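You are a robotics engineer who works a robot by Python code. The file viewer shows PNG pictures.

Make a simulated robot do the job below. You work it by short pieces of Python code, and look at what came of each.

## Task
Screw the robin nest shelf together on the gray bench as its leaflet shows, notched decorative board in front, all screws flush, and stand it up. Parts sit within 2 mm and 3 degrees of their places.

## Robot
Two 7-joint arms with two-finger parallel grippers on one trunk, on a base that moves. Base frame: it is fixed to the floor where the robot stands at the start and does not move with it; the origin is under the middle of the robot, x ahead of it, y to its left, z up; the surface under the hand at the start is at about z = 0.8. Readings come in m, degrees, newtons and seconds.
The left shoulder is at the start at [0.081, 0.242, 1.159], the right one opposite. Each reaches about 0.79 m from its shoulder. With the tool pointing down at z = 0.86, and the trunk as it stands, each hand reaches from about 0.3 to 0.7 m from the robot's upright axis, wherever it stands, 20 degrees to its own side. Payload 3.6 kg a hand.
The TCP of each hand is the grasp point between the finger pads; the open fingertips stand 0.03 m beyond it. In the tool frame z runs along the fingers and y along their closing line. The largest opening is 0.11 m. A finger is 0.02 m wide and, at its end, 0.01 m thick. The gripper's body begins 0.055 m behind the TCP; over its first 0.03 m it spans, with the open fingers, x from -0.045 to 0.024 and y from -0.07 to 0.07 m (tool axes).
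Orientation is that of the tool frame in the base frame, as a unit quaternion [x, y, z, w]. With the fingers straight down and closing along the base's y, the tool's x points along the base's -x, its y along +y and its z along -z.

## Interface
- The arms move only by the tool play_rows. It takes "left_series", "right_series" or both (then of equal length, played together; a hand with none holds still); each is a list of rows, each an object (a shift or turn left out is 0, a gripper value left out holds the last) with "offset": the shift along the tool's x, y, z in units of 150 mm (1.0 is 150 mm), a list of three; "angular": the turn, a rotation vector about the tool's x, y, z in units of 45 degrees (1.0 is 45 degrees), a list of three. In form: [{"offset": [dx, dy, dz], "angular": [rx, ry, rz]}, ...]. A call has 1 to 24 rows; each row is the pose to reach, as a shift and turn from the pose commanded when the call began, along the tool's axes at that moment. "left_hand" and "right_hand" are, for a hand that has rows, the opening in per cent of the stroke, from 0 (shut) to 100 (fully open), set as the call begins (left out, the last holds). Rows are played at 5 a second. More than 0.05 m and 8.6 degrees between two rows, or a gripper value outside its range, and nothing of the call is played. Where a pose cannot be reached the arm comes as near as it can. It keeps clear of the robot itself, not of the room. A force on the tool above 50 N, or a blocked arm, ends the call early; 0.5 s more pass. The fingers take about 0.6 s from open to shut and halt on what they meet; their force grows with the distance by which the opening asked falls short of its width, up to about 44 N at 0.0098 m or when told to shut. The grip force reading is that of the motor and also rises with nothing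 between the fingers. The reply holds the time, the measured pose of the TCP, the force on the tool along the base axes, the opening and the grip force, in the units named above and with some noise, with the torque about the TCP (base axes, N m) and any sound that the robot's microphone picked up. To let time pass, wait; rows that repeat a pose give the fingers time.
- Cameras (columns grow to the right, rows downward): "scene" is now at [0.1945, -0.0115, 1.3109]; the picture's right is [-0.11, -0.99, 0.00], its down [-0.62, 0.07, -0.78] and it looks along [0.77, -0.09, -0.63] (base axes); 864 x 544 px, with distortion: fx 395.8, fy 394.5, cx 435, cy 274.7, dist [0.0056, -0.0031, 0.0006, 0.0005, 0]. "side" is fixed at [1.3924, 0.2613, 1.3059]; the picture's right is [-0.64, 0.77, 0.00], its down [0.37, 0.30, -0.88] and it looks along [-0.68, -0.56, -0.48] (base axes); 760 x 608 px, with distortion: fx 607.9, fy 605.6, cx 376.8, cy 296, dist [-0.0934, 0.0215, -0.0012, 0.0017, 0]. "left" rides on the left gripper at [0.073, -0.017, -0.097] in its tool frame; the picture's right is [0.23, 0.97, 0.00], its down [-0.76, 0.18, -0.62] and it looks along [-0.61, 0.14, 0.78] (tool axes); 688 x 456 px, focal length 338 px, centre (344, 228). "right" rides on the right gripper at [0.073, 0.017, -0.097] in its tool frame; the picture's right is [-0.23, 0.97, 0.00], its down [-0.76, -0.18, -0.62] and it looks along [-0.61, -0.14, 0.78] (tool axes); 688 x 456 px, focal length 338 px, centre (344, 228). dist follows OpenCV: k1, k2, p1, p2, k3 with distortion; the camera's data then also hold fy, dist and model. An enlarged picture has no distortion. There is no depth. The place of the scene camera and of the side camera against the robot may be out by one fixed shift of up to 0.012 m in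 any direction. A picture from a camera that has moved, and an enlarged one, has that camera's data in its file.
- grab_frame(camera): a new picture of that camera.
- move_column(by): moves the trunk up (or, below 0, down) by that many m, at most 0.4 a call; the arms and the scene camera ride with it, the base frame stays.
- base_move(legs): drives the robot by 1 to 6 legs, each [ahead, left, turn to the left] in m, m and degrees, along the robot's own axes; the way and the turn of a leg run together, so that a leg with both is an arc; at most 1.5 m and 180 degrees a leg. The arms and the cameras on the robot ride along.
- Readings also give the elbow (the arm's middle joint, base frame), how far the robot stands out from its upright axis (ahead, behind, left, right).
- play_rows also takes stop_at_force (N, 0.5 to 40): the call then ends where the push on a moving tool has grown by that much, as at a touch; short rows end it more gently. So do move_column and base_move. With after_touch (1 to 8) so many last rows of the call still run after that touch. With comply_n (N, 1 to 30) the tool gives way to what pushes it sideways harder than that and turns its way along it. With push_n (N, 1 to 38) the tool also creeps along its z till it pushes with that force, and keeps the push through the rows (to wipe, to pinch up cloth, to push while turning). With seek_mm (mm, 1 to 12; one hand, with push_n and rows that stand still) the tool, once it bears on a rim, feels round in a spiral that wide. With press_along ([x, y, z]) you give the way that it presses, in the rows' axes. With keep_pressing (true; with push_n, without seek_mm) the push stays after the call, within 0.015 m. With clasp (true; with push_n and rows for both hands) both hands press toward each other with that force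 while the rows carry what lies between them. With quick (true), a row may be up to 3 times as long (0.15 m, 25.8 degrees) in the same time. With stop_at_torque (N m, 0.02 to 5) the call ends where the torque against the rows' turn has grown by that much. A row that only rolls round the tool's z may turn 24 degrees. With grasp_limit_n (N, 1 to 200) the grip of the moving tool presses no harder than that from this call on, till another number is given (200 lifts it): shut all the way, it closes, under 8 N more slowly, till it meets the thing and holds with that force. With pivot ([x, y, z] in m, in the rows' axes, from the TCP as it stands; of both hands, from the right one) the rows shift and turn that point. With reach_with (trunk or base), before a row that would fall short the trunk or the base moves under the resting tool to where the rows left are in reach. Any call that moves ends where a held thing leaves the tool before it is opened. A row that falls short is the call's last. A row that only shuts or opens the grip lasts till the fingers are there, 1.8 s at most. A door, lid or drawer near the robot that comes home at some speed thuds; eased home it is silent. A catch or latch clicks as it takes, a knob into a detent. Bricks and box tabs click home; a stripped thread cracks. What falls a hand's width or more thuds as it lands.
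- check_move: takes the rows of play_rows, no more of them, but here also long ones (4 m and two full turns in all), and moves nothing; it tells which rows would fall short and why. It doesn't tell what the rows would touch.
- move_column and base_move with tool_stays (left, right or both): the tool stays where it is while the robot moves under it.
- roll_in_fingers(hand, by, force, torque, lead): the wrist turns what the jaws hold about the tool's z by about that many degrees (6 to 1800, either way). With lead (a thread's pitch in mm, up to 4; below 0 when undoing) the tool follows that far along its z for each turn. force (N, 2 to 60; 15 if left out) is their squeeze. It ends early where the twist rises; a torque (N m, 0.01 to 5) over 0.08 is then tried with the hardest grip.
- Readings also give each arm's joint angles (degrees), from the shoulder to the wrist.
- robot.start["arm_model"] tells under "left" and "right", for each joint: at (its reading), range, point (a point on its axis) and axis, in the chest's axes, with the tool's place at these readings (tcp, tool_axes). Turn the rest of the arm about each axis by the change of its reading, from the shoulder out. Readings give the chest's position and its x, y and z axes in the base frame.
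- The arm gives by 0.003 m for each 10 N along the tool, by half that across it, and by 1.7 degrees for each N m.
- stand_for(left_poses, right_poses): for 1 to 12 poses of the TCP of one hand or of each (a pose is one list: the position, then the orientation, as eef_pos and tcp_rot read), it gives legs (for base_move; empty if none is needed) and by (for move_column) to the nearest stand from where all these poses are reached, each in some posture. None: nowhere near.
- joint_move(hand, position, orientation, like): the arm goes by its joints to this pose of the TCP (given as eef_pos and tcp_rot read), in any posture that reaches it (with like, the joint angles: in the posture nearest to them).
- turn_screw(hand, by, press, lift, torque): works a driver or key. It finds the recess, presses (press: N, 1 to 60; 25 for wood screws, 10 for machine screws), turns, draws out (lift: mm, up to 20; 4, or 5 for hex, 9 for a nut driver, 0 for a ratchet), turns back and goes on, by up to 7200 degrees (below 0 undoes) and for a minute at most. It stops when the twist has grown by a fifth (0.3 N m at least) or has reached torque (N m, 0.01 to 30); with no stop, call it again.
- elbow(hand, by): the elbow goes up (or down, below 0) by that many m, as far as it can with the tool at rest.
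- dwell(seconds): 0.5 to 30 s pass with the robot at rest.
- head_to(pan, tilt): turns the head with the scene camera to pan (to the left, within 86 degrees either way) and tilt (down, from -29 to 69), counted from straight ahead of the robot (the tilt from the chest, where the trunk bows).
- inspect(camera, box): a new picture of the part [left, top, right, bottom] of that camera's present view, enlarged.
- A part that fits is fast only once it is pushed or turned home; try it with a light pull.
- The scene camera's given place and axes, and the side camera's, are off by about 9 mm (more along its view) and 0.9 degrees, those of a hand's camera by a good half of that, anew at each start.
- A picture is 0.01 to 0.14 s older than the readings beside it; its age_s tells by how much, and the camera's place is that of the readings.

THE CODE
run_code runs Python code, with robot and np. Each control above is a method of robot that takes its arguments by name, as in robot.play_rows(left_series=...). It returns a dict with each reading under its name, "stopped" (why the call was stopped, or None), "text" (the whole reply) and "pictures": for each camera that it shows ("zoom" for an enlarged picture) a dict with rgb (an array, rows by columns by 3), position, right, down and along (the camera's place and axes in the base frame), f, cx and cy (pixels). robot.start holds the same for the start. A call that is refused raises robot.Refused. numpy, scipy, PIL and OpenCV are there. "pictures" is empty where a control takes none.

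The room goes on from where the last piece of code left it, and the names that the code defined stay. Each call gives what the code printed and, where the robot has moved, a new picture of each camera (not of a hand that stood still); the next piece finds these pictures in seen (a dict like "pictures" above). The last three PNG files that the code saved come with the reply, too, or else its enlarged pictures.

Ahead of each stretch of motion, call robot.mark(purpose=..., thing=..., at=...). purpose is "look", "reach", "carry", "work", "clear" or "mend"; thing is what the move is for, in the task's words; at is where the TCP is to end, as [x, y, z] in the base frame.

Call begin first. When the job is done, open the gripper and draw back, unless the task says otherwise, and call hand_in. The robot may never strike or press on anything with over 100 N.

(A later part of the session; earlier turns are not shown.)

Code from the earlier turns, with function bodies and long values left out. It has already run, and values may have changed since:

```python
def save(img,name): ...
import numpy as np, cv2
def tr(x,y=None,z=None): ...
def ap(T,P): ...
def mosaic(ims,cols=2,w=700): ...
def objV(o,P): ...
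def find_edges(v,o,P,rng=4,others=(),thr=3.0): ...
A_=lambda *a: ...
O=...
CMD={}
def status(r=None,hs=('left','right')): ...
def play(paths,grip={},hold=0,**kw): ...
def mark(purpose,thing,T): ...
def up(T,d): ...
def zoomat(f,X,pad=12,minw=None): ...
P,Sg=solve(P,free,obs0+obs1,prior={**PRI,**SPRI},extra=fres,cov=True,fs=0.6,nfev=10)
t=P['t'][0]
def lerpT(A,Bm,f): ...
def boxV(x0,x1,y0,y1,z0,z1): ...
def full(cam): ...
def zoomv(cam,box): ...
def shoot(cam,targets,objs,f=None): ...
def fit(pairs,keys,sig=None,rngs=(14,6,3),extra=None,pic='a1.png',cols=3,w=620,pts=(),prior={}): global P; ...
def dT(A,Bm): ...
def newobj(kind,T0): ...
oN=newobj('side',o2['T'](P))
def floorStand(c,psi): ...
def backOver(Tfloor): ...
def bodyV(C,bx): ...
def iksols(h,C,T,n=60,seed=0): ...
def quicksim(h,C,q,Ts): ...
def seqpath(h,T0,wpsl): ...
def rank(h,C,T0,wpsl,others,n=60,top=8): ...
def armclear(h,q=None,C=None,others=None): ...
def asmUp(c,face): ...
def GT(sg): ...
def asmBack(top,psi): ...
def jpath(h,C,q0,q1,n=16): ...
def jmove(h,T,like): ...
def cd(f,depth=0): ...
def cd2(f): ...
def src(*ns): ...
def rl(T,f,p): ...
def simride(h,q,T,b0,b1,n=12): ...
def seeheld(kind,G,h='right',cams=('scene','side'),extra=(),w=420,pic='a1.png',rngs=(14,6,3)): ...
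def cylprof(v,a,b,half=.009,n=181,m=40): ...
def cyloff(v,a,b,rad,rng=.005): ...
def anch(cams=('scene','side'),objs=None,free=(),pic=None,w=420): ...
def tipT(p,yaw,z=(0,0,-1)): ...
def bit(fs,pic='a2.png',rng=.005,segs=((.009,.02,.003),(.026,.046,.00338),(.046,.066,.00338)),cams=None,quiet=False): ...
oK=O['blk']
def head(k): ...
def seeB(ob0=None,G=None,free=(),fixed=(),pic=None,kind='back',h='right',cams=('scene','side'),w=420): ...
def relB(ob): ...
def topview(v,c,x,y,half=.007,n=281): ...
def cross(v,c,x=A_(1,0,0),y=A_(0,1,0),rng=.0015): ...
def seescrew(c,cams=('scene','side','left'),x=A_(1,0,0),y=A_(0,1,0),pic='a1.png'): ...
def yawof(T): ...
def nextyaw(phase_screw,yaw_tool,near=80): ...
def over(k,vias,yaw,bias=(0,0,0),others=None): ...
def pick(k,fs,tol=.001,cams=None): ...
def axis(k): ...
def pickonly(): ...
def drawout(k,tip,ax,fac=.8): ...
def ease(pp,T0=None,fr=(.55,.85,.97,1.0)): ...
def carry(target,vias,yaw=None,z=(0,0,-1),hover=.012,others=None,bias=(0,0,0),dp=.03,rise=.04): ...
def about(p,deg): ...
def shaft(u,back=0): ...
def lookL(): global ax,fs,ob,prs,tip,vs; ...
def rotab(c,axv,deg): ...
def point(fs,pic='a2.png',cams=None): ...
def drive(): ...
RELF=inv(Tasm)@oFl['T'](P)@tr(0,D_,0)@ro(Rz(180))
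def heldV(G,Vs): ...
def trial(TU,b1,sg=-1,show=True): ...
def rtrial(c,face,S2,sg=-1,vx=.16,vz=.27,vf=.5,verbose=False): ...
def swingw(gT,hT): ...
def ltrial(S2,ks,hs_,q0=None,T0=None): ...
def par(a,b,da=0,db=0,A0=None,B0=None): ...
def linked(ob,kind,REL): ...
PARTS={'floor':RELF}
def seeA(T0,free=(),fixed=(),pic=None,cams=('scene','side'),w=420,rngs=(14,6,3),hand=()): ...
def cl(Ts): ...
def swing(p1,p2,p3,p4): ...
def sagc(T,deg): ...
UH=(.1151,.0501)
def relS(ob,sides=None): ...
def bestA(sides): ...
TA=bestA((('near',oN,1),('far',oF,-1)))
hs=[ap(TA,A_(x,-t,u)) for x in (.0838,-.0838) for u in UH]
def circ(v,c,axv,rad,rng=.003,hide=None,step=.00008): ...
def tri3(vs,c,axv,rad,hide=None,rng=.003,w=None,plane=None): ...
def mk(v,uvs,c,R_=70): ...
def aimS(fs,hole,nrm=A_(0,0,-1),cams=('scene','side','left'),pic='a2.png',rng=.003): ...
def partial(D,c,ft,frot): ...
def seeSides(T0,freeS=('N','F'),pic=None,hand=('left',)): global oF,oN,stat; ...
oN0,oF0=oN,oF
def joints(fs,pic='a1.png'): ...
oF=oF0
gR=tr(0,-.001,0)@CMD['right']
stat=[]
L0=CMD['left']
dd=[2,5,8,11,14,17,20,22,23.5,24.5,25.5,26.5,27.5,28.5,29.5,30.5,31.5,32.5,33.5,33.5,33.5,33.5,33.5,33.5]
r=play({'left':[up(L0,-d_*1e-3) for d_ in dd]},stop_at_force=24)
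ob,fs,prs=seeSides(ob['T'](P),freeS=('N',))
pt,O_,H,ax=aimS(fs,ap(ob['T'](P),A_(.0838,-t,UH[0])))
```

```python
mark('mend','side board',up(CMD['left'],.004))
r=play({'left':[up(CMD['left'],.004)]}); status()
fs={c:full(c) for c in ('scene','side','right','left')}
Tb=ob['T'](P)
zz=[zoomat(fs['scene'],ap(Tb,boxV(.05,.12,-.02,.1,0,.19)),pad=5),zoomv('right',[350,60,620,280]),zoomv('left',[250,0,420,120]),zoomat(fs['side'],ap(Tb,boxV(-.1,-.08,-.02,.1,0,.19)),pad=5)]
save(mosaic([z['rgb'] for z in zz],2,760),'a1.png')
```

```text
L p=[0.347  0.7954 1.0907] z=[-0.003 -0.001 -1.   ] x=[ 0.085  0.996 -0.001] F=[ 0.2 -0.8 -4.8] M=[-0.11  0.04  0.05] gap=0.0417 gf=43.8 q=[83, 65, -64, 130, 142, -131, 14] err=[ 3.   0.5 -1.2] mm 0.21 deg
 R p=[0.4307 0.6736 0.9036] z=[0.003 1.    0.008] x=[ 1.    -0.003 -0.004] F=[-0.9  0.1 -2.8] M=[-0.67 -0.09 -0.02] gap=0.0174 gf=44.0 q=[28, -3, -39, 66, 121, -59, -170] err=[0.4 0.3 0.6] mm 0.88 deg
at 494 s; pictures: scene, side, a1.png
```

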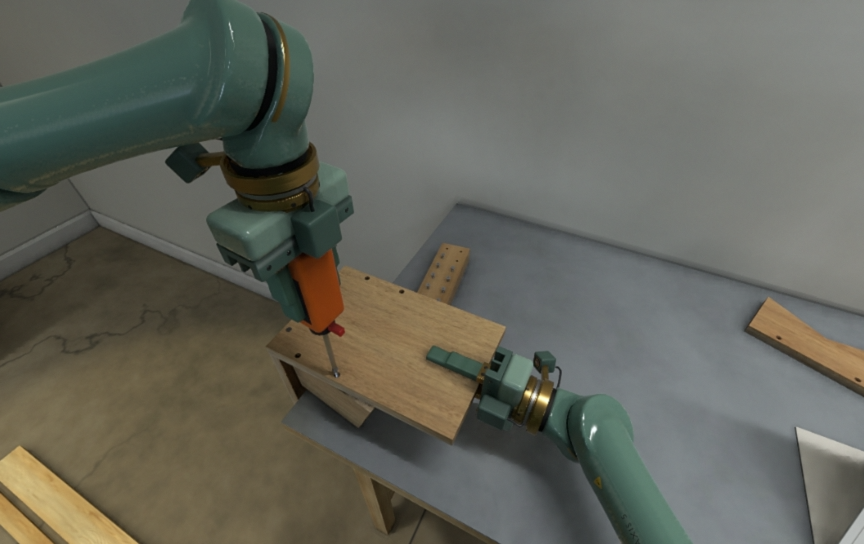

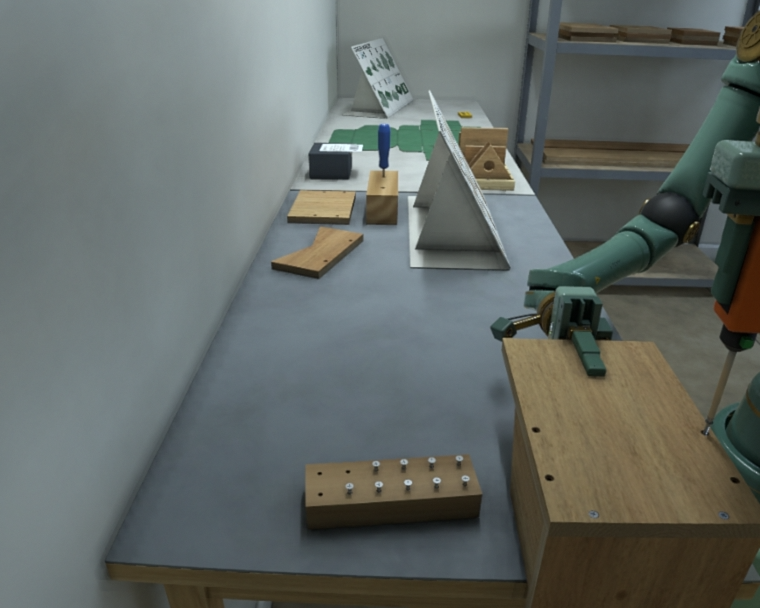

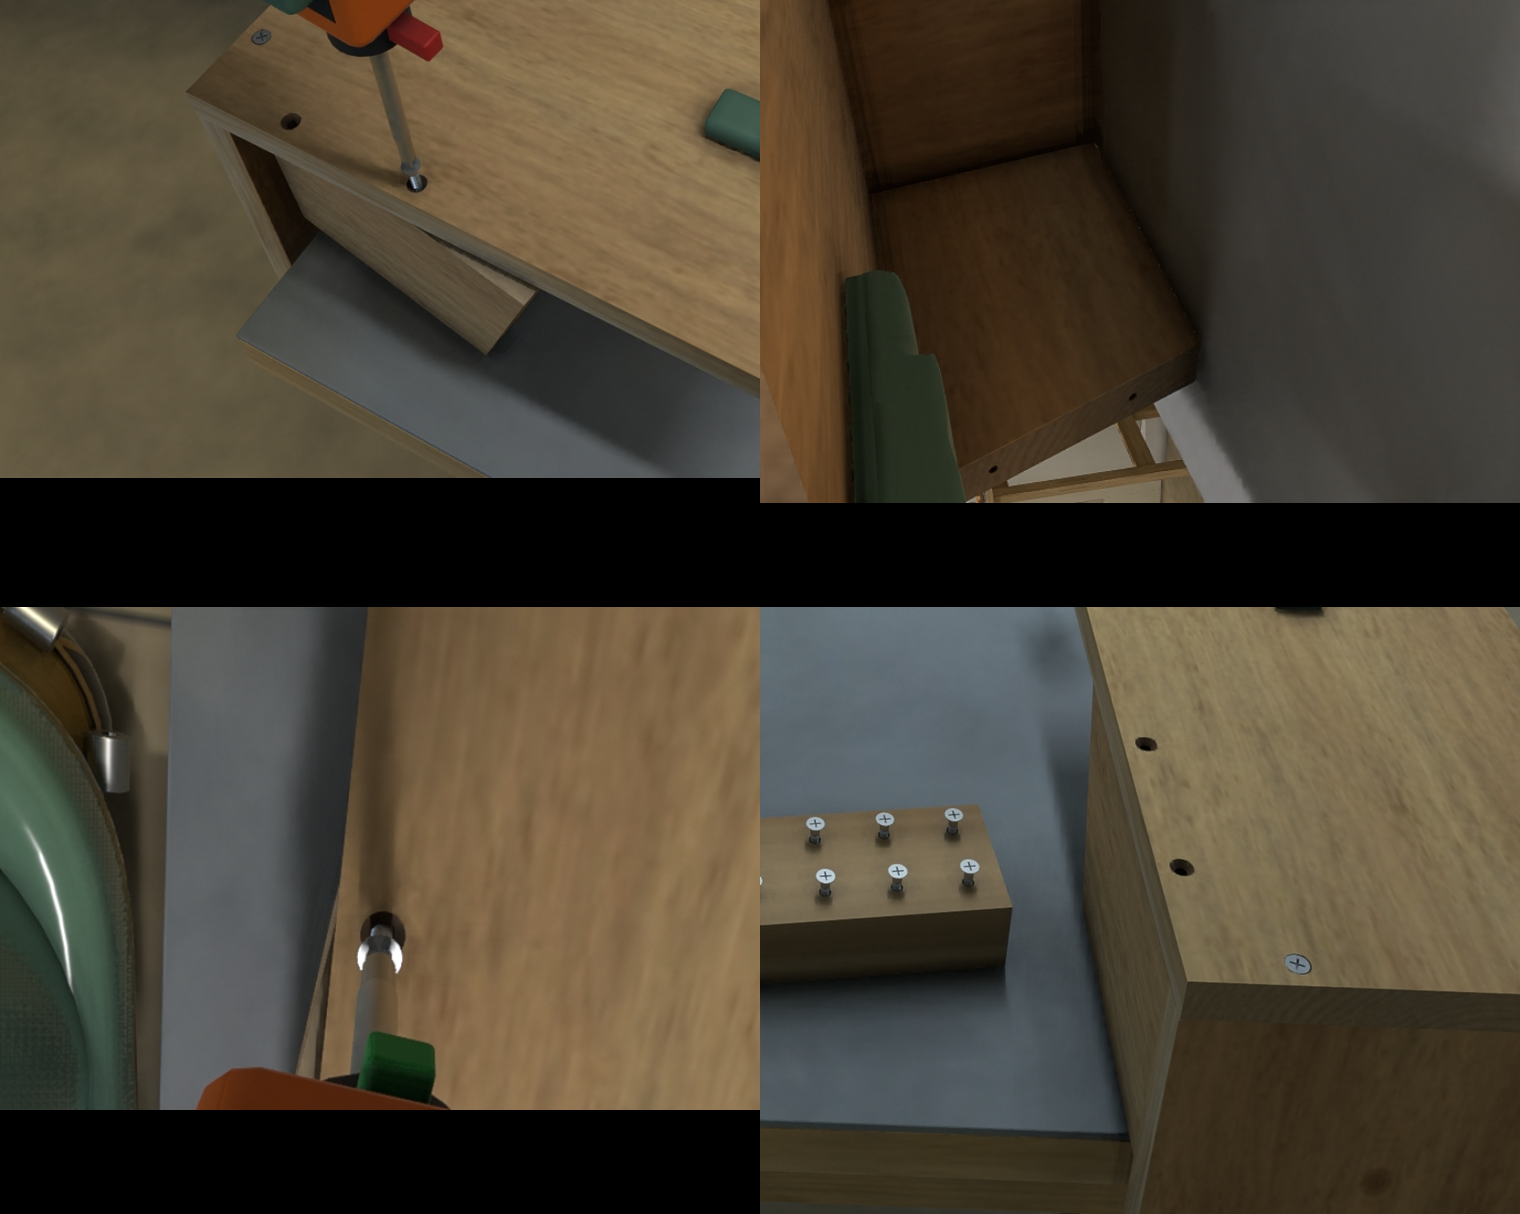

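```python
TN0=oN0['T'](P); piv=ap(Tb,A_(.0838,0,UH[0]))
vsN=[zoomat(fs['scene'],ap(Tb,boxV(.05,.12,-.02,.1,0,.19)),pad=5),zoomv('right',[350,60,620,280])]
def sideAt(a): return about(piv,a)@Tb@tr(.0838,.0004,.0178)
for a in np.arange(-20,0,1.5):
    o_=newobj('side',sideAt(a)); allo=[o_,ob,linked(ob,'floor',RELF)]
    obs=find_edges(vsN[0],o_,P,3,others=[objV(x,P) for x in allo[1:]]); print(a,sum(len(x['s']) for x in obs),round(sum(x['w'].sum() for x in obs),1),end=' | ')
def seeN(a0,pic='a1.png',hand=('left','right'),T0=None):
    global oN
    oN=newobj('side',sideAt(a0) if T0 is None else T0); o_b=newobj('back',ob['T'](P)); parts=[o_b,linked(o_b,'floor',RELF)]
    allo=[oN,oK]+parts; fs={c:full(c) for c in ['scene','side']+list(hand)}; prs=[]
    for c in fs: prs+=shoot(c,allo,allo,fs[c])
    pri={oN['key']:(np.zeros(6),A_(.003,.003,.0005,.003,.02,.05))}
    fit(prs,[o_b['key'],oN['key'],oK['key']],pic=pic,w=400,rngs=(14,8,5,3),cols=4,prior=pri)
    return o_b,{c:fs[c] for c in ('scene','side')},prs
ob2,fs,prs=seeN(-11); relS(ob2,(('near',oN,1),));
```

```text
-20.0 27 13.3 | -18.5 24 13.1 | -17.0 26 14.6 | -15.5 22 9.3 | -14.0 24 9.9 | -12.5 35 18.5 | -11.0 40 19.9 | -9.5 43 31.4 | -8.0 34 27.2 | -6.5 37 28.2 | -5.0 34 25.6 | -3.5 36 28.7 | -2.0 46 30.6 | -0.5 93 52.0 | sc:308/0.20 sc:220/0.11 sc:433/0.10 sc:336/0.15 si:349/0.19 si:248/0.19 si:393/0.14 si:344/0.22 le:61/0.43 le:216/0.11 le:171/0.12 ri:208/0.23 ri:127/0.12 ri:104/0.27
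  shot106_scene [-0.5  0.6 -0.4  0.5  0.7 -0.3] +- [0.2 0.3 0.1 0.4 0.3 0.3]
  shot107_right [-0.4 -0.9  0.6  3.6  3.8  0.6] +- [0.2 0.5 0.3 1.6 0.6 0.7]
  shot108_left [0.4 0.5 0.2 1.9 6.2 1.6] +- [0.4 0.4 0.3 1.  1.2 0.7]
  back_73 [ 0.26  0.13  0.06  0.53  0.95 -0.9 ] +- [0.03 0.05 0.05 0.25 0.25 0.18]
  side_72 [ -0.36  -0.58   0.75  -8.4  -15.3   44.21] +- [0.06 0.09 0.11 0.86 1.09 0.64]
  blk0 [653.54 790.73 144.64] +- [0.02 0.04 0.45]
near pilot-hole (x,y,u) upper [ 0.19 -0.35  0.61] lower [-9.32  0.04  1.31] rot [0.42 8.41 1.01]
at 494 s; pictures: a1.png
```

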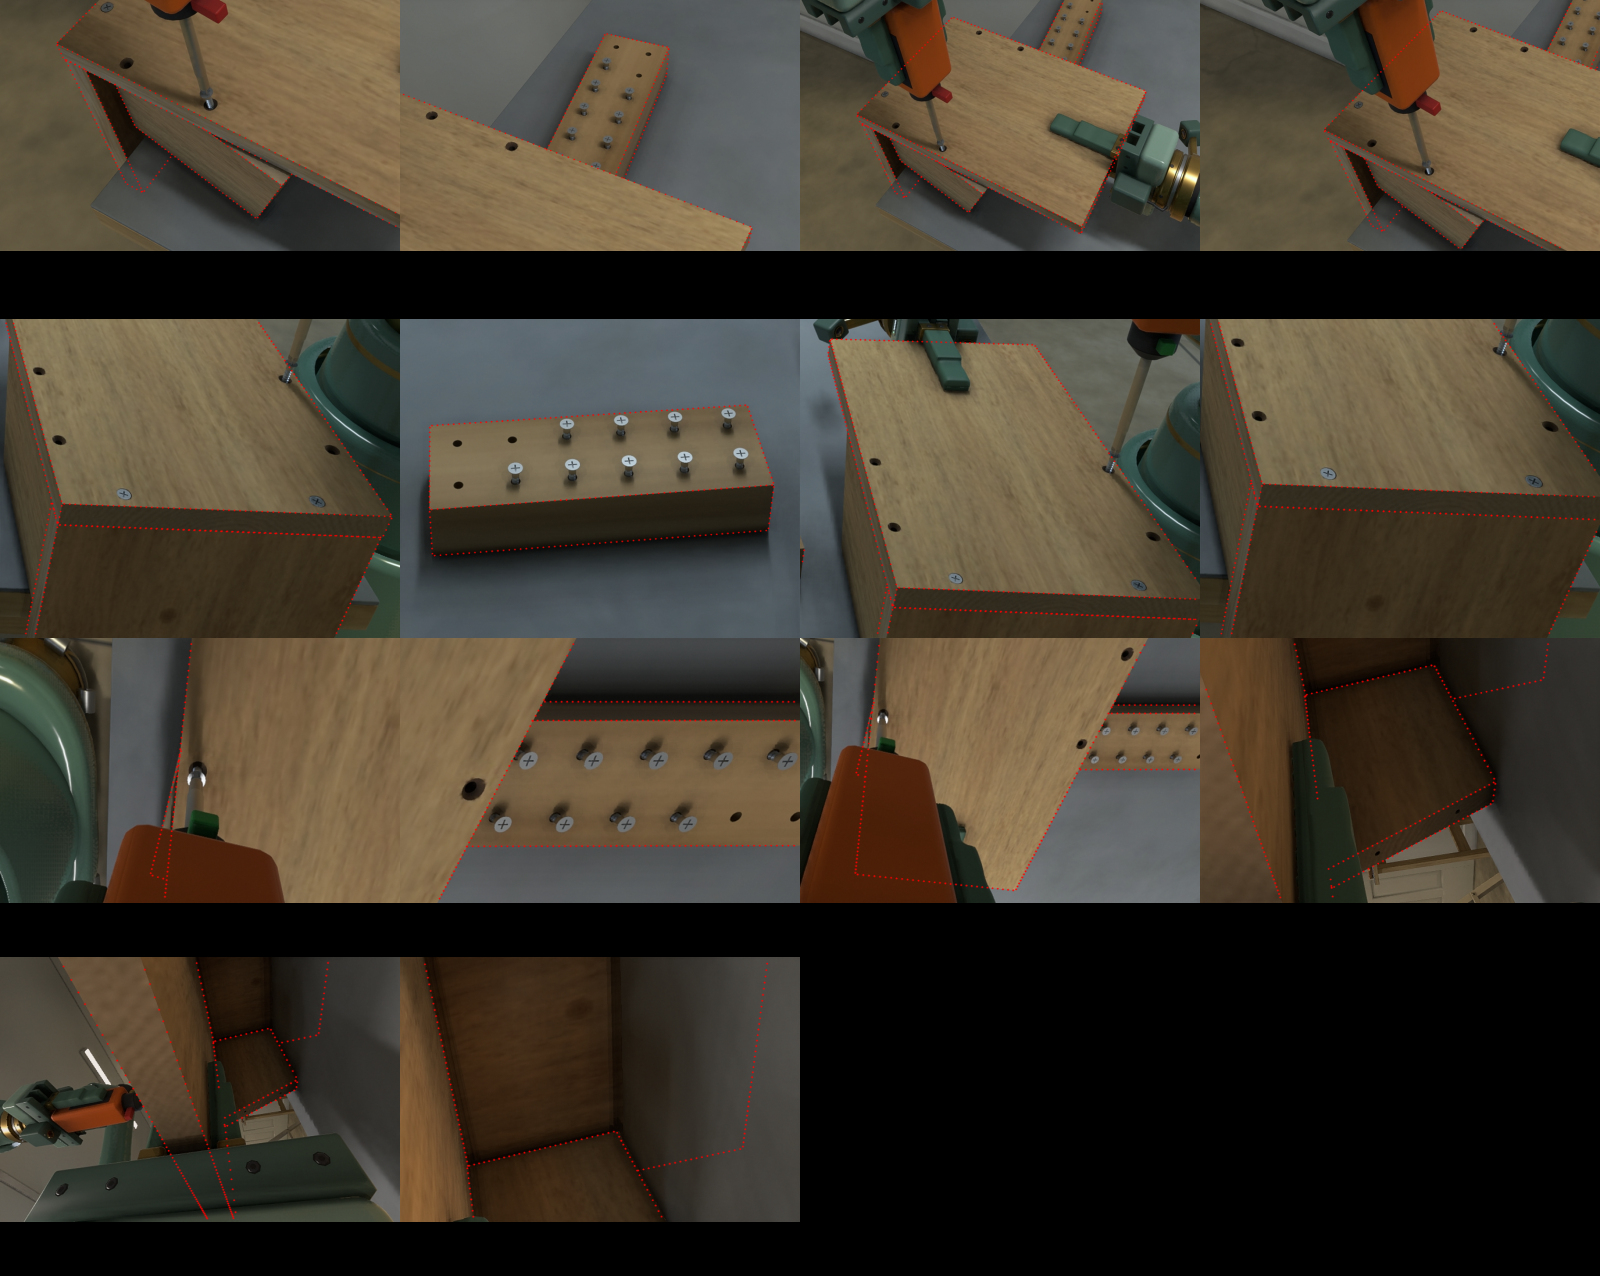

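```python
for n_ in ['seeN','sideAt','relS','seeSides','seeA']:
    try: src(n_)
    except Exception as e: print(n_, e)
```

```text
seeN (a0, pic='a1.png', hand=('left', 'right'), T0=None) | newobj 'side' T0 if_not_none sideAt a0 (1) >> T0 (2) =>oN newobj 'back' ob 'T' [] P (1) (2) =>o_b, o_b linked o_b 'floor' RELF (3) L2 =>parts | oN oK L2 parts + =>allo 'scene' 'side' L2 list hand (1) + c bmap0 for =>c, c full c (1) map_add2 << END =>fs =>c L0 =>prs | fs for =>c, prs shoot c, allo allo, fs c [] (4) += =>prs << END | oN 'key' [] np .zeros 6 (1) A_ 0.003 0.003 0.0005 0.003 0.02 0.05 (6) T2 bmap1 =>pri | fit prs, o_b 'key' [] oN 'key' [] oK 'key' [] L3 pic 400 (14, 8, 5, 3) 4 pri ('pic', 'w', 'rngs', 'cols', 'prior') (7) ; | o_b ('scene', 'side') c bmap0 for =>c, c fs, c [] map_add2 << END =>c prs T3 RET  

sideAt (a) about piv a (2) Tb @ tr 0.0838 0.0004 0.0178 (3) @ RET

relS (ob, sides=None) | ob 'T' [] P (1) =>Tb bmap0 =>out | sides copy1 if_true ; 'near' oN 1 T3 'far' oF -1 T3 T2 for un3 =>nm, sd =>sx | inv Tb (1) sd 'T' [] P (1) @ =>E | zip UH UP (2) uh up_ L0 for un2 =>uh, up_ ap E A_ 0 0 up_ (3) (2) A_ sx 0.0838 * 0 uh (3) - app << END =>e =>uh =>up_ | e, out nm []= print nm 'pilot-hole (x,y,u) upper' e 0 [] 1000.0 * .round 2 (1) 'lower' e 1 [] 1000.0 * .round 2 (1) 'rot' np .degrees logR E :3 :3 T2 [] (1) (1) .round 2 (1) (7) ; << | END | out RET 

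seeSides (T0, freeS=('N', 'F'), pic=None, hand=('left',)) | L0 =>fr_ | 'N' freeS contains_op0 if_false newobj 'side' oN 'T' [] P (1) (2) =>oN fr_ .append oN (1) ; | 'F' freeS contains_op0 if_false newobj 'side' oF 'T' [] P (1) (2) =>oF fr_ .append oF (1) ; | newobj 'back' T0 (2) =>ob, ob L1 PARTS .items (0) k R_ L0 for un2 =>k, R_ linked ob, k .rstrip 'NF' (1) R_ (3) app << END =>R_ =>k + =>parts | oF 'sideF' T2 oN 'sideN' T2 T2 s_ k L0 for un2 =>s_, k k PARTS contains_op1 if_true << s_ app << END =>k =>s_ oK O 'bench' [] L2 + parts + =>allo 'scene' 'side' L2 list hand (1) + c bmap0 for =>c, c full c (1) map_add2 << END =>fs =>c L0 =>prs | fs for =>c, prs shoot c, allo o_ L0 for =>o_, o_ 'kind' [] 'bench' bool(!=) if_true << o_ app << END =>o_ allo o_ L0 for =>o_, o_ 'kind' [] 'bench' bool(!=) if_true << o_ app << END =>o_ fs, c [] (4) += =>prs << END | fr_ o_ bmap0 for =>o_, o_ 'key' [] np .zeros 6 (1) A_ 0.002 0.002 0.0001 0.001 0.01 0.02 (6) T2 map_add2 << END =>pri =>o_ | fit prs, ob 'key' [] L1 fr_ o_ L0 for =>o_, o_ 'key' [] app << END =>o_ + oK 'key' [] L1 + pic 380 (8, 5, 3) 4 pri ('pic', 'w', 'rngs', 'cols', 'prior') (7) ; | ob ('scene', 'side') c bmap0 for =>c, c fs, c [] map_add2 << END =>c prs T3 RET        

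seeA (T0, free=(), fixed=(), pic=None, cams=('scene', 'side'), w=420, rngs=(14, 6, 3), hand=()) | newobj 'back' T0 (2) =>ob, ob L1 PARTS .items (0) k R_ L0 for un2 =>k, R_ linked ob, k .rstrip 'NF' (1) R_ (3) app << END =>R_ =>k + =>parts | list stat (1) list fixed (1) + list free (1) + parts + =>allo list cams (1) list hand (1) + c bmap0 for =>c, c full c (1) map_add2 << END =>fs =>c L0 =>prs | fs for =>c, prs shoot c, allo allo, fs c [] (4) += =>prs << END | fit prs, ob 'key' [] L1 free o_ L0 for =>o_ o_ 'key' [] app << END =>o_ + pic, w rngs 4 ('pic', 'w', 'rngs', 'cols') (6) ; | ob, cams c bmap0 for =>c, c fs, c [] map_add2 << END =>c prs T3 RET
at 494 s; pictures: none, as the robot has not moved
```

```python
from PIL import Image
ims=[]
for c in ['scene','side','left','right']:
    r=robot.grab_frame(camera=c)
    ims.append(r['pictures'][c]['rgb'])
Wm=max(i.shape[1] for i in ims)
can=np.zeros((608+456,864+760,3),np.uint8)
can[:544,:864]=ims[0]; can[:608,864:]=ims[1]; can[608:,:688]=ims[2]; can[608:,864:864+688]=ims[3]
Image.fromarray(can).save('all.png')
print(r['text'][:1500])
```

```text
taken
at 494 s; pictures: all.png
```

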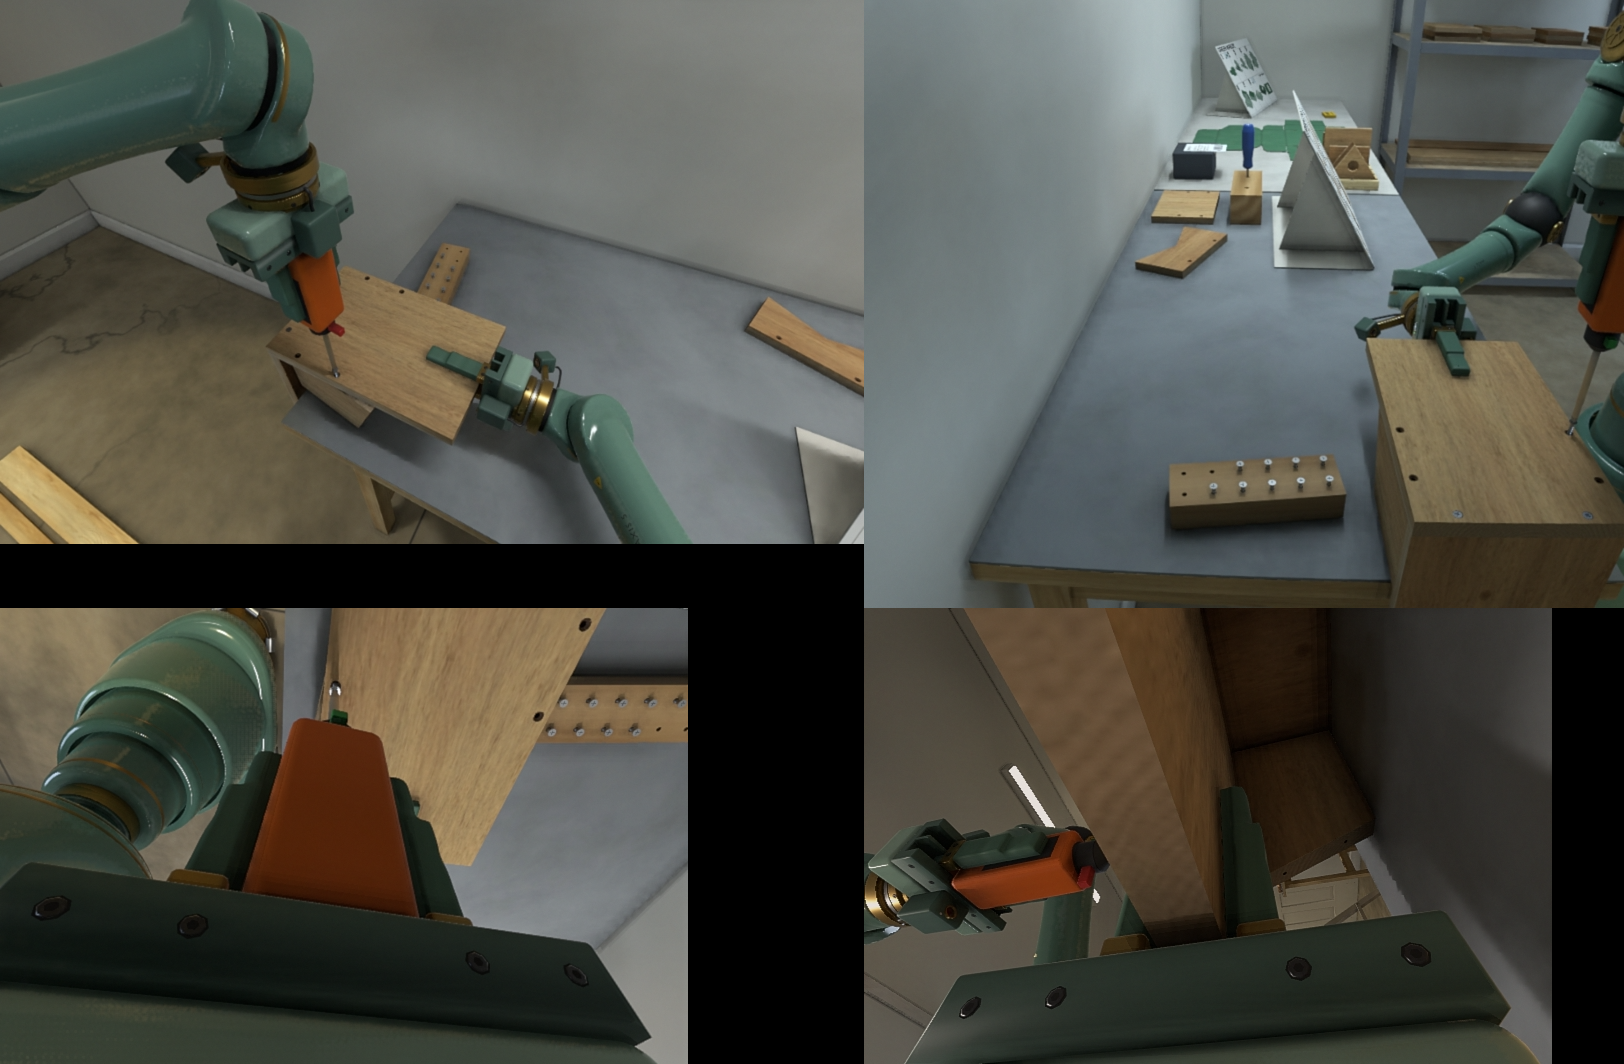

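```python
for n_ in ['tipT','yawof','ease','par','about','rotab','partial','go','play','plan','check','mark','status','took','sync','synccomp','meas','force','shaft','carry','drive','pickonly','drawout','over','pick','simarm','quicksim','seqpath','chestAt','chest','clear','at_','heldV','gripV']:
    try: src(n_)
    except Exception as e: print(n_, e)
```

```text
p i bmap0 for un2 =>h, p h '_series' + rows CMD h [] idx i L0 for =>i, p i [] app << END =>i (2) map_add2 << END =>i =>p =>h dict_merge1 (1) =>r print 'check(%d rows):' n % r 'text' [] (2) ; r RET  

mark (purpose, thing, T) robot .mark purpose, thing W np .ndim T (1) 2 bool(==) if_false T :3 3 T2 [] >> T (1) x L0 for =>x float x (1) app << END =>x ('purpose', 'thing', 'at') (3) ; return_const0 

status (r=None, hs=('left', 'right')) | r copy1 if_true ; LAST 'r' [] =>r | hs for =>h | meas h, r (2) =>T, h CMD contains_op0 if_false inv CMD h [] (1) T @ >> np .eye 4 (1) =>e | print ' %s p=%s z=%s x=%s F=%s M=%s gap=%.4f gf=%.1f q=%s err=%s mm %.2f deg' h 0 [] .upper (0) T :3 3 T2 [] .round 4 (1) T :3 2 T2 [] .round 3 (1) T :3 0 T2 [] .round 3 (1) force h, r (2) .round 1 (1) moment h, r (2) .round 2 (1) r, h '_finger_gap' + [] r, h '_finger_force' + [] np .round r, h '_joint angles' + [] (1) .astype int (1) .tolist (0) T :3 3 T2 [] CMD h [] :3 3 T2 [] - 1000 * .round 1 (1) np .degrees np .linalg .norm logR e :3 :3 T2 [] (1) (1) (1) T11 % (1) ; << | END return_const0

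took (r) | r LAST 'r' []= LOG .append r .items (0) k v bmap0 for un2 =>k, v k 'pictures' bool(!=) if_true << k, v map_add2 << END =>v =>k (1) ; | r 'stopped' [] if_false print 'STOPPED:' r 'stopped' [] (2) ; | r 'text' [] .split '\n' (1) for =>l | l .split ':' (1) 0 [] KNOWN contains_op1 if_true << 'joints allow' l contains_op1 if_true << print '  >' l (2) ; << | END | r RET 

sync (*hs) | hs copy1 if_true ; ('left', 'right') for =>h meas h (1) CMD h []= << END return_const0

synccomp (h) | meas h (1) =>T, T :3 :3 T2 [] .T force h (1) @ =>F, T :3 :3 T2 [] .T moment h (1) @ =>M, T mkT F unary_negative A_ 0.00015 0.00015 0.0003 (3) * rv np .radians 1.7 (1) unary_negative M * (1) (2) @ CMD h []= return_const0

meas (h, r=None) | r copy1 if_true ; LAST 'r' [] =>r TBW tcpT r, h (2) @ RET

force (h, r=None) B r copy1 if_true ; LAST 'r' [] h '_wrist_force' + [] (1) RET

shaft (u, back=0) | ap Tf A_ 0.0923 0.02 u (3) (2) =>c ori zt Rf None None bslice2 0 T2 [] unary_negative (2) =>R mkT c 0.035 back - zt * + R TIP @ - R (2) RET

carry (target, vias, yaw=None, z=(0, 0, -1), hover=0.012, others=None, bias=(0, 0, 0), dp=0.03, rise=0.04) | CMD 'left' [] =>L0, yaw if_not_none yawof L0 (1) >> yaw =>yaw yawof L0 (1) =>y0 np .array z float (2) =>z | tipT np .array target (1) np .array bias (1) + SL hover + z * - yaw, z (3) =>g | len vias (1) =>n | up L0, rise (2) L1 enumerate vias (1) i p L0 for un2 =>i, p tipT p, y0 yaw, y0 - i 1 + * n / + z, i 1 + * A_ 0 0 -1 (3) n, i - 1 - * + (3) app << END =>p =>i + g L1 + =>w | plan 'left' w bmap1 dp ('dp',) (2) 'left' [] =>pl lerpT L0 pl 0 [] 0.4 (3) L1 ease pl (1) + =>pl | others if_false clear pl SCR others 'screw' (4) ; clear pl gripV 'left' 0.042 (2) DRV + others (3) ; | pl RET 

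drive () | mark 'work' 'screw' CMD 'left' [] tr 0 0 0.04 (3) @ (3) ; | LAST 'r' [] 'time_s' [] =>t0 | took robot .turn_screw 'left' 7200 25 15 ('hand', 'by', 'press', 'lift') (4) (1) =>r | print 'took' r 'time_s' [] t0 - (2) ; status (0) ; sync 'left' (1) ; return_const0

pickonly () | LAST 'r' [] 'time_s' [] =>t0 yawof meas 'left' (1) (1) =>y0 | mark 'work' 'screw' up CMD 'left' [] 0.015 (2) (3) ; | took robot .turn_screw 'left' 90 6 20 ('hand', 'by', 'press', 'lift') (4) (1) =>r sync 'left' (1) ; | print 'took %.1f s, turned %.1f' r 'time_s' [] t0 - yawof meas 'left' (1) (1) y0 - T2 % (1) ; status 'left' L1 ('hs',) (1) ; return_const0

drawout (k, tip, ax, fac=0.8) | axis k (1) tip 0.028 ax * + - L0 (1, 1, 0) ext * fac * =>e print 'centre by' e 1000.0 * .round 2 (1) (2) ; | CMD 'left' [] =>L0 | enumerate L0 (0.001, 0.003, 0.006, 0.009, 0.012, 0.016, 0.022, 0.03) ext (1) i h_ L0 for un2 =>i, h_ tr e min 1 i 1 + 2 / (2) * (1) up L0, h_ (2) @ app << END =>pp =>i =>h_ | mark 'carry' 'screw' pp -1 [] (3) ; play 'left' pp bmap1 (1) ; return_const0 

over (k, vias, yaw, bias=(0, 0, 0), others=None) | tipT head k (1) L0 (0, 0, 0.0065) ext + np .array bias (1) + yaw (2) =>g | yawof CMD 'left' [] (1) =>y0 len vias (1) =>n | enumerate vias (1) i p L0 for un2 =>i, p tipT p, y0 yaw, y0 - i 1 + * n 1 + / + (2) app << END =>p =>i up g 0.035 (2) g L2 + =>w | plan 'left' w bmap1 (1) 'left' [] =>pp | others if_false clear pp gripV 'left' 0.042 (2) DRV + others (3) ; | mark 'reach' 'screw' g (3) ; play 'left' pp bmap1 (1) ; status 'left' L1 ('hs',) (1) ; return_const0 

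pick (k, fs, tol=0.001, cams=None) | bit fs None cams ('pic', 'cams') (3) un3 =>tip, ax =>vs head k (1) L0 (0, 0, 0.005) ext + tip - =>d print 'to head' d 1000.0 * .round 2 (1) (2) ; | np .linalg .norm d None 2 [:] (1) tol bool(>) if_true abs d 2 [] 0.0015 + (1) 0.003 bool(>) if_false | tr d (1) CMD 'left' [] @ =>g mark 'reach' 'screw' g (3) ; go 'left' g bmap1 (1) ; | LAST 'r' [] 'time_s' [] =>t0 yawof meas 'left' (1) (1) =>y0 | mark 'work' 'screw' up CMD 'left' [] 0.015 (2) (3) ; | took robot .turn_screw 'left' 90 6 20 ('hand', 'by', 'press', 'lift') (4) (1) =>r sync 'left' (1) ; | print 'took %.1f s, turned %.1f' r 'time_s' [] t0 - yawof meas 'left' (1) (1) y0 - T2 % (1) ; status 'left' L1 ('hs',) (1) ; return_const0

simarm (h, C, q, Ts, el=None, show=True, gain=0.0, lim=0.3) | ARM h [] =>A, h 'left' bool(==) if_false 1 >> -1 =>sg inv C (1) =>Ci L0 =>out np .array q float (2) =>q, A .rng .mean 1 (1) =>mid A .rng None None bslice2 1 T2 [] A .rng None None bslice2 0 T2 [] - 2 / =>half | gain half lim mid T4 <c> make_function set_function_attribute8 =>null | Ts for =>T | A .ik Ci, T @ q 9 null 2 ('it', 'null', 'margin') (5) un2 =>q, e out .append q .copy (0) e ap C, A .fk q (1) 1 [] (2) T3 (1) ; << | END | show if_false | np .array out o L0 for =>o, o 0 [] app << END =>o (1) =>Q print h 0 [] .upper (0) 'err %.3f' max <c> make_function out (0) (1) % 'end' q .round (0) .astype int (1) .tolist (0) 'min' Q .min 0 (1) .round (0) .astype int (1) .tolist (0) 'max' Q .max 0 (1) .round (0) .astype int (1) .tolist (0) 'elbow' out -1 [] 2 [] 3 [] .round 2 (1) 'wrist' out -1 [] 2 [] 5 [] .round 2 (1) (12) ; | q, out T2 RET  {| q mid - half / =>u lim unary_negative u 15 ** * gain u * - RET} {| return_generator ; .0 for =>o, o 1 [] yield_value0 ; << END return_const1 | (3) reraise1}

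quicksim (h, C, q, Ts) | ARM h [] =>A inv C (1) =>Ci L0 =>Q 0 =>em | Ts for =>T | A .ik Ci, T @ q 8 2 ('it', 'margin') (4) un2 =>q2, e max em, e (2) =>em, q2 =>q, Q .append q (1) ; | e 0.03 bool(>) if_true << ; >> | END | np .array Q (1) =>Q, Q em np .minimum Q, A .rng None None bslice2 0 T2 [] - A .rng None None bslice2 1 T2 [] Q - (2) .min (0) T3 RET

seqpath (h, T0, wpsl) | L0 =>Ts L0 =>ends | wpsl for =>w | plan h, w bmap1 h, T0 bmap1 ('start',) (2) h [] =>p, Ts p += =>Ts, p -1 [] =>T0, ends .append len Ts (1) 1 - (1) ; << | END | Ts, ends T2 RET

chestAt (x, y, a, dz=0) | min dz 0.217 (2) =>d tr x, y 0 (3) ro Rz a (1) (1) @ tr 0.061 0.277 d * - 0.0 1.1615 dz + (3) @ ro Ry 9.87 45.4 d * - (1) (1) @ RET

chest (r=None) TBW chestT r copy1 if_true ; LAST 'r' [] (1) @ RET

clear (Ts, Vs, others, label='') | isinstance Ts list (2) if_false Ts >> Ts L1 =>Ts bmap0 =>res | others .items (0) for un2 =>k, Bs | Ts T L0 for =>T vdist at_ T, Vs (2) Bs (2) app << END =>d =>T '%d@%d' round min d (1) 1000 * (1) int np .argmin d (1) (1) T2 % res, k []= << | END | print 'clear' label len Ts (1) res (4) ; return_const0 

at_ (T, Vs) Vs V L0 for =>V ap T, V (2) app << END =>V RET 

heldV (G, Vs) Vs V L0 for =>V ap inv G (1) V (2) app << END =>V RET 

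gripV (h, gap) | gap 2 / =>g, h 'left' bool(==) if_false -0.017 >> 0.017 =>cy | boxV -0.01 0.01 g, g 0.011 + 0 0.03 (6) boxV -0.01 0.01 g unary_negative 0.011 - g unary_negative 0 0.03 (6) boxV -0.011 0.011 g, g 0.017 + -0.06 0 (6) boxV -0.011 0.011 g unary_negative 0.017 - g unary_negative -0.06 0 (6) boxV -0.024 0.024 -0.06 0.06 -0.11 -0.055 (6) boxV -0.045 0 -0.02 0.02 -0.1 -0.055 (6) boxV 0.06 0.1 cy 0.02 - cy 0.02 + -0.13 -0.088 (6) boxV -0.042 0.042 -0.042 0.042 -0.15 -0.11 (6) boxV -0.052 0.052 -0.052 0.052 -0.24 -0.15 (6) L9 RET
at 494 s; pictures: none, as the robot has not moved
```

```python
for n_ in ['bit','point','aimS','tri3','circ','seescrew','newobj','linked','shoot','fit','truetool','full','zoomat','anch','objV','verts','W','B','ot','head','axis','joints']:
    try: src(n_)
    except Exception as e: print(n_, e)
np.set_printoptions(precision=4,suppress=True)
print('Tb',ob['T'](P)); print('oN',oN['T'](P)); print('oF',oF['T'](P)); print('piv',piv); print('hs',hs)
relS(ob)
status()
```

```text
') (3) RET {ob 'T' [] P (1) REL @ RET}

shoot (cam, targets, objs, f=None) | f copy1 if_true ; full cam (1) =>f L0 =>out | targets for =>tg | isinstance tg dict (2) if_false samp objV tg P (2) (1) >> np .array tg float (2) =>X inview f, X (2) =>m | m .sum (0) min 6 len X (1) (2) bool(>=) if_true << out .append zoomat f, X m [] 14 ('pad',) (3) objs T2 (1) ; << | END | out RET

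fit (pairs, keys, sig=None, rngs=(14, 6, 3), extra=None, pic='a1.png', cols=3, w=620, pts=(), prior={}) | sorted pairs v _ bset0 for un2 =>v, _ 'shot' v contains_op0 if_true << v 'shot' [] set_add2 << END =>_ =>v (1) =>ks, ks k bmap0 for =>k, k SPRI k [] map_add2 << END =>pr =>k | keys for =>k P k [] .copy (0) sig if_not_none len P k [] (1) 6 bool(==) if_false A_ 0.01 0.01 0.01 0.05 0.05 0.05 (6) >> np .full len P k [] (1) 0.02 (2) >> sig T2 pr, k []= << END | pr .update prior (1) ; | rngs for =>rng | gather pairs P rng (3) =>ob solve P ks, keys + ob pts, pr max 0.6 rng 4 / (2) True extra ('prior', 'fs', 'cov', 'extra') (8) un2 =>P =>Sg << | END | report P ob (2) ; | ks for =>k print ' ' k P k [] 1000 * .round 1 (1) '+-' Sg k [] 1000 * .round 1 (1) (5) ; << END | keys for =>k print ' ' k P k [] 1000 * .round 2 (1) '+-' Sg k [] 1000 * .round 2 (1) (5) ; << END | pic if_false save mosaic pairs v o_ L0 for un2 =>v =>o_ draw v o_ P (3) app << END =>o_ =>v cols, w (3) pic (2) ; | ob RET   

truetool (h, v) camT v P (2) inv MN h [] v2T P 'cam_' h + [] (1) @ (1) @ RET

full (cam) tagshot _full cam (1) (1) RET

zoomat (f, X, pad=12, minw=None) | pj f camT f P (2) X (3) =>uv, f 'rgb' [] .shape None 2 [:] un2 =>h, w np .maximum uv .min 0 (1) pad - 0 (2) =>lo np .minimum uv .max 0 (1) pad + w, h L2 (2) =>hi | lo, hi + 2 / =>c np .maximum hi, lo - minw if_not_none np .array w, h L2 (1) 6.0 / >> minw, minw h * w / L2 (2) =>sz np .clip c, sz 2 / - 0 w, h L2 sz - (3) =>lo, lo sz + =>hi | zoomv f 'cam' [] lo 0 [] lo 1 [] hi 0 [] hi 1 [] L4 (2) RET

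anch (cams=('scene', 'side'), objs=None, free=(), pic=None, w=420) | objs if_none objs >> stat =>objs | cams c bmap0 for =>c, c full c (1) map_add2 << END =>fs =>c L0 =>prs | cams for =>c, prs shoot c, objs o_ L0 for =>o_, o_ 'kind' [] 'front' bool(!=) if_true o_, free contains_op0 if_true << o_ app << END =>o_ list stat (1) objs o_ L0 for =>o_, o_ stat contains_op1 if_true << o_ app << END =>o_ + fs, c [] (4) += =>prs << END | fit prs, free o_ L0 for =>o_, o_ 'key' [] app << END =>o_ pic, w ('pic', 'w') (4) ; | fs, prs T2 RET    

objV (o, P) ap o 'T' [] P (1) verts o 'kind' [] P (2) (2) RET

verts (kind, P) | P T1 <c> make_function set_function_attribute8 =>g | g 't' (1) =>t, g 'W' (1) 2 / =>w | kind 'back' bool(==) if_false prism 0 w unary_negative T2 g 'H' (1) w unary_negative T2 g 'H' (1) w T2 0 w T2 L4 1 t unary_negative 0 (4) RET | kind 'floor' bool(==) if_false g 'Wfl' (1) 2 / =>w prism w unary_negative 0 T2 w 0 T2 w, g 'D' (1) T2 w unary_negative g 'D' (1) T2 L4 2 0 t (4) RET | kind 'side' bool(==) if_false prism (0, 0) g 'S' (1) 0 T2 g 'S' (1) g 'h2' (1) T2 0 g 'h1' (1) T2 L4 0 t unary_negative 2 / t 2 / (4) RET | kind 'front' bool(==) if_false g 'Wf' (1) 2 / =>w prism 0 w unary_negative T2 g 'Hf' (1) w unary_negative T2 g 'Hn' (1) 0 T2 g 'Hf' (1) w T2 0 w T2 L5 1 0 t (4) RET | kind 'roof' bool(==) if_false g 'Wr' (1) 2 / =>w prism w unary_negative 0 T2 w 0 T2 w, g 'Lr' (1) T2 w unary_negative g 'Lr' (1) T2 L4 2 0 t (4) RET | kind 'blk' bool(==) if_false P 'blkdim' [] un3 =>a, b =>c prism a unary_negative 2 / b unary_negative 2 / T2 a 2 / b unary_negative 2 / T2 a 2 / b 2 / T2 a unary_negative 2 / b 2 / T2 L4 2 0 c (4) RET | kind 'dblk' bool(==) if_false P 'dblkdim' [] un3 =>a, b =>c prism a unary_negative 2 / b unary_negative 2 / T2 a 2 / b unary_negative 2 /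 T2 a 2 / b 2 / T2 a unary_negative 2 / b 2 / T2 L4 2 0 c (4) RET | kind 'bench' bool(==) if_false P 'benchdim' [] un2 =>a, b prism 0 b unary_negative T2 a, b unary_negative T2 a 0 T2 (0, 0) L4 2 -0.003 0 (4) RET return_const0 {P k [] 0 [] RET}

W (p) np .array p float (2) RB .T @ RET

B (p) np .array p float (2) RB @ RET

ot {'bench': [array([[ 0.3041, -0.2534,  0.7683],
       [ 0.9421, -0.2474,  0.7683],
       [ 0.9313,  0.8876,  0.7683],
       [ 0.2933,  0.8815,  0.7683],
       [ 0.3041, -0.2534,  0.7983],
       [ 0.9421, -0.2474,  0.7983],
       [ 0.9313,  0.8876,  0.7983],
       [ 0.2933,  0.8815,  0.7983]])], 'wall': [array([[ 0.9485, -0.6123,  0.4983],
       [ 1.0455, -0.6114,  0.4983],
       [ 1.0256,  1.4885,  0.4983],
       [ 0.9286,  1.4876,  0.4983],
       [ 0.9485, -0.6123,  1.6983],
       [ 1.0455, -0.6114,  1.6983],
       [ 1.0256,  1.4885,  1.6983],
       [ 0.9286,  1.4876,  1.6983]])], 'leaflet': [array([[ 0.438, -0.215,  0.8  ],
       [ 0.59 , -0.215,  1.064],
       [ 0.597, -0.215,  1.064],
       [ 0.636, -0.215,  0.8  ],
       [ 0.438,  0.205,  0.8  ],
       [ 0.59 ,  0.205,  1.064],
       [ 0.597,  0.205,  1.064],
       [ 0.636,  0.205,  0.8  ]])], 'blk': [array([[0.5687, 0.7483, 0.7983],
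       [0.7467, 0.7747, 0.7983],
       [0.7379, 0.8341, 0.7983],
       [0.5598, 0.8076, 0.7983],
       [0.5687, 0.7483, 0.8423],
       [0.7467, 0.7747, 0.8423],
       [0.7379, 0.8341, 0.8423],
       [0.5598, 0.8076, 0.8423]])], 'dblk': [array([[ 0.6596, -0.2128,  0.7983],
       [ 0.7296, -0.2122,  0.7983],
       [ 0.7279, -0.0218,  0.7983],
       [ 0.658 , -0.0224,  0.7983],
       [ 0.6596, -0.2128,  0.8682],
       [ 0.7296, -0.2122,  0.8682],
       [ 0.7279, -0.0218,  0.8682],
       [ 0.658 , -0.0224,  0.8682]])], 'near': [array([[0.3546, 0.8949, 0.8929],
       [0.3547, 0.8949, 0.7981],
       [0.3555, 0.7731, 0.7981],
       [0.3557, 0.7352, 0.8929],
       [0.3374, 0.8948, 0.8929],
       [0.3375, 0.8948, 0.7981],
       [0.3383, 0.773 , 0.7981],
       [0.3385, 0.7351, 0.8929]])], 'far': [array([[0.5222, 0.8961, 0.893 ],
       [0.5222, 0.8961, 0.7982],
       [0.5228, 0.7743, 0.7982],
       [0.523 , 0.7364, 0.893 ],
       [0.505 , 0.896 , 0.893 ],
       [0.505 , 0.896 , 0.7982],
       [0.5056, 0.7742, 0.7982],
       [0.5058, 0.7363, 0.893 ]])]} is not a callable object
head (k) ap oK 'T' [] P (1) HL k [] (2) RET

axis (k) ap oK 'T' [] P (1) HOLE k [] dloc + (2) RET

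joints (fs, pic='a1.png') | ob 'T' [] P (1) =>Tb | zoomat fs 'scene' [] ap Tb np .array A_ 0.0925 -0.017 0 (3) A_ 0.0925 0.04 0.06 (3) L2 (1) (2) 3 ('pad',) (3) zoomat fs 'scene' [] ap Tb np .array A_ 0.0925 -0.017 0.13 (3) A_ 0.0925 0.04 0.18 (3) L2 (1) (2) 3 ('pad',) (3) | zoomat fs 'side' [] ap Tb np .array A_ -0.0925 -0.017 0 (3) A_ -0.0925 0.04 0.06 (3) L2 (1) (2) 3 ('pad',) (3) zoomat fs 'side' [] ap Tb np .array A_ -0.0925 -0.017 0.13 (3) A_ -0.0925 0.04 0.18 (3) L2 (1) (2) 3 ('pad',) (3) | L4 =>zz | save mosaic zz z L0 for =>z, z 'rgb' [] app << END =>z 2 700 (3) pic (2) ; return_const0 

Tb [[-1.     -0.0006  0.0027  0.4303]
 [-0.0027  0.0047 -1.      0.9119]
 [ 0.0006 -1.     -0.0047  0.8942]
 [ 0.      0.      0.      1.    ]]
oN [[-0.9894  0.0156 -0.1446  0.361 ]
 [ 0.1445 -0.0033 -0.9895  0.8925]
 [-0.0159 -0.9999  0.001   0.8941]
 [ 0.      0.      0.      1.    ]]
oF [[-1.      0.0004  0.0052  0.5136]
 [-0.0052  0.0002 -1.      0.896 ]
 [-0.0004 -1.     -0.0002  0.893 ]
 [ 0.      0.      0.      1.    ]]
piv [0.3468 0.7966 0.8937]
hs [array([0.3466, 0.7975, 0.9103]), array([0.3462, 0.8625, 0.9103]), array([0.5142, 0.7987, 0.9103]), array([0.5138, 0.8637, 0.9103])]
near pilot-hole (x,y,u) upper [-0.09 -0.5   0.39] lower [-9.66 -0.14  1.1 ] rot [0.39 8.46 0.96]
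far pilot-hole (x,y,u) upper [ 0.37  0.65 -1.66] lower [ 0.53  0.94 -1.66] rot [ 0.26 -0.14  0.05]
 L p=[0.347  0.7954 1.0907] z=[-0.003 -0.001 -1.   ] x=[ 0.085  0.996 -0.001] F=[ 0.2 -0.8 -4.8] M=[-0.11  0.04  0.05] gap=0.0417 gf=43.8 q=[83, 65, -64, 130, 142, -131, 14] err=[ 3.   0.5 -1.2] mm 0.21 deg
 R p=[0.4307 0.6736 0.9036] z=[0.003 1.    0.008] x=[ 1.    -0.003 -0.004] F=[-0.9  0.1 -2.8] M=[-0.67 -0.09 -0.02] gap=0.0174 gf=44.0 q=[28, -3, -39, 66, 121, -59, -170] err=[0.4 0.3 0.6] mm 0.88 deg
at 494 s; pictures: none, as the robot has not moved
```

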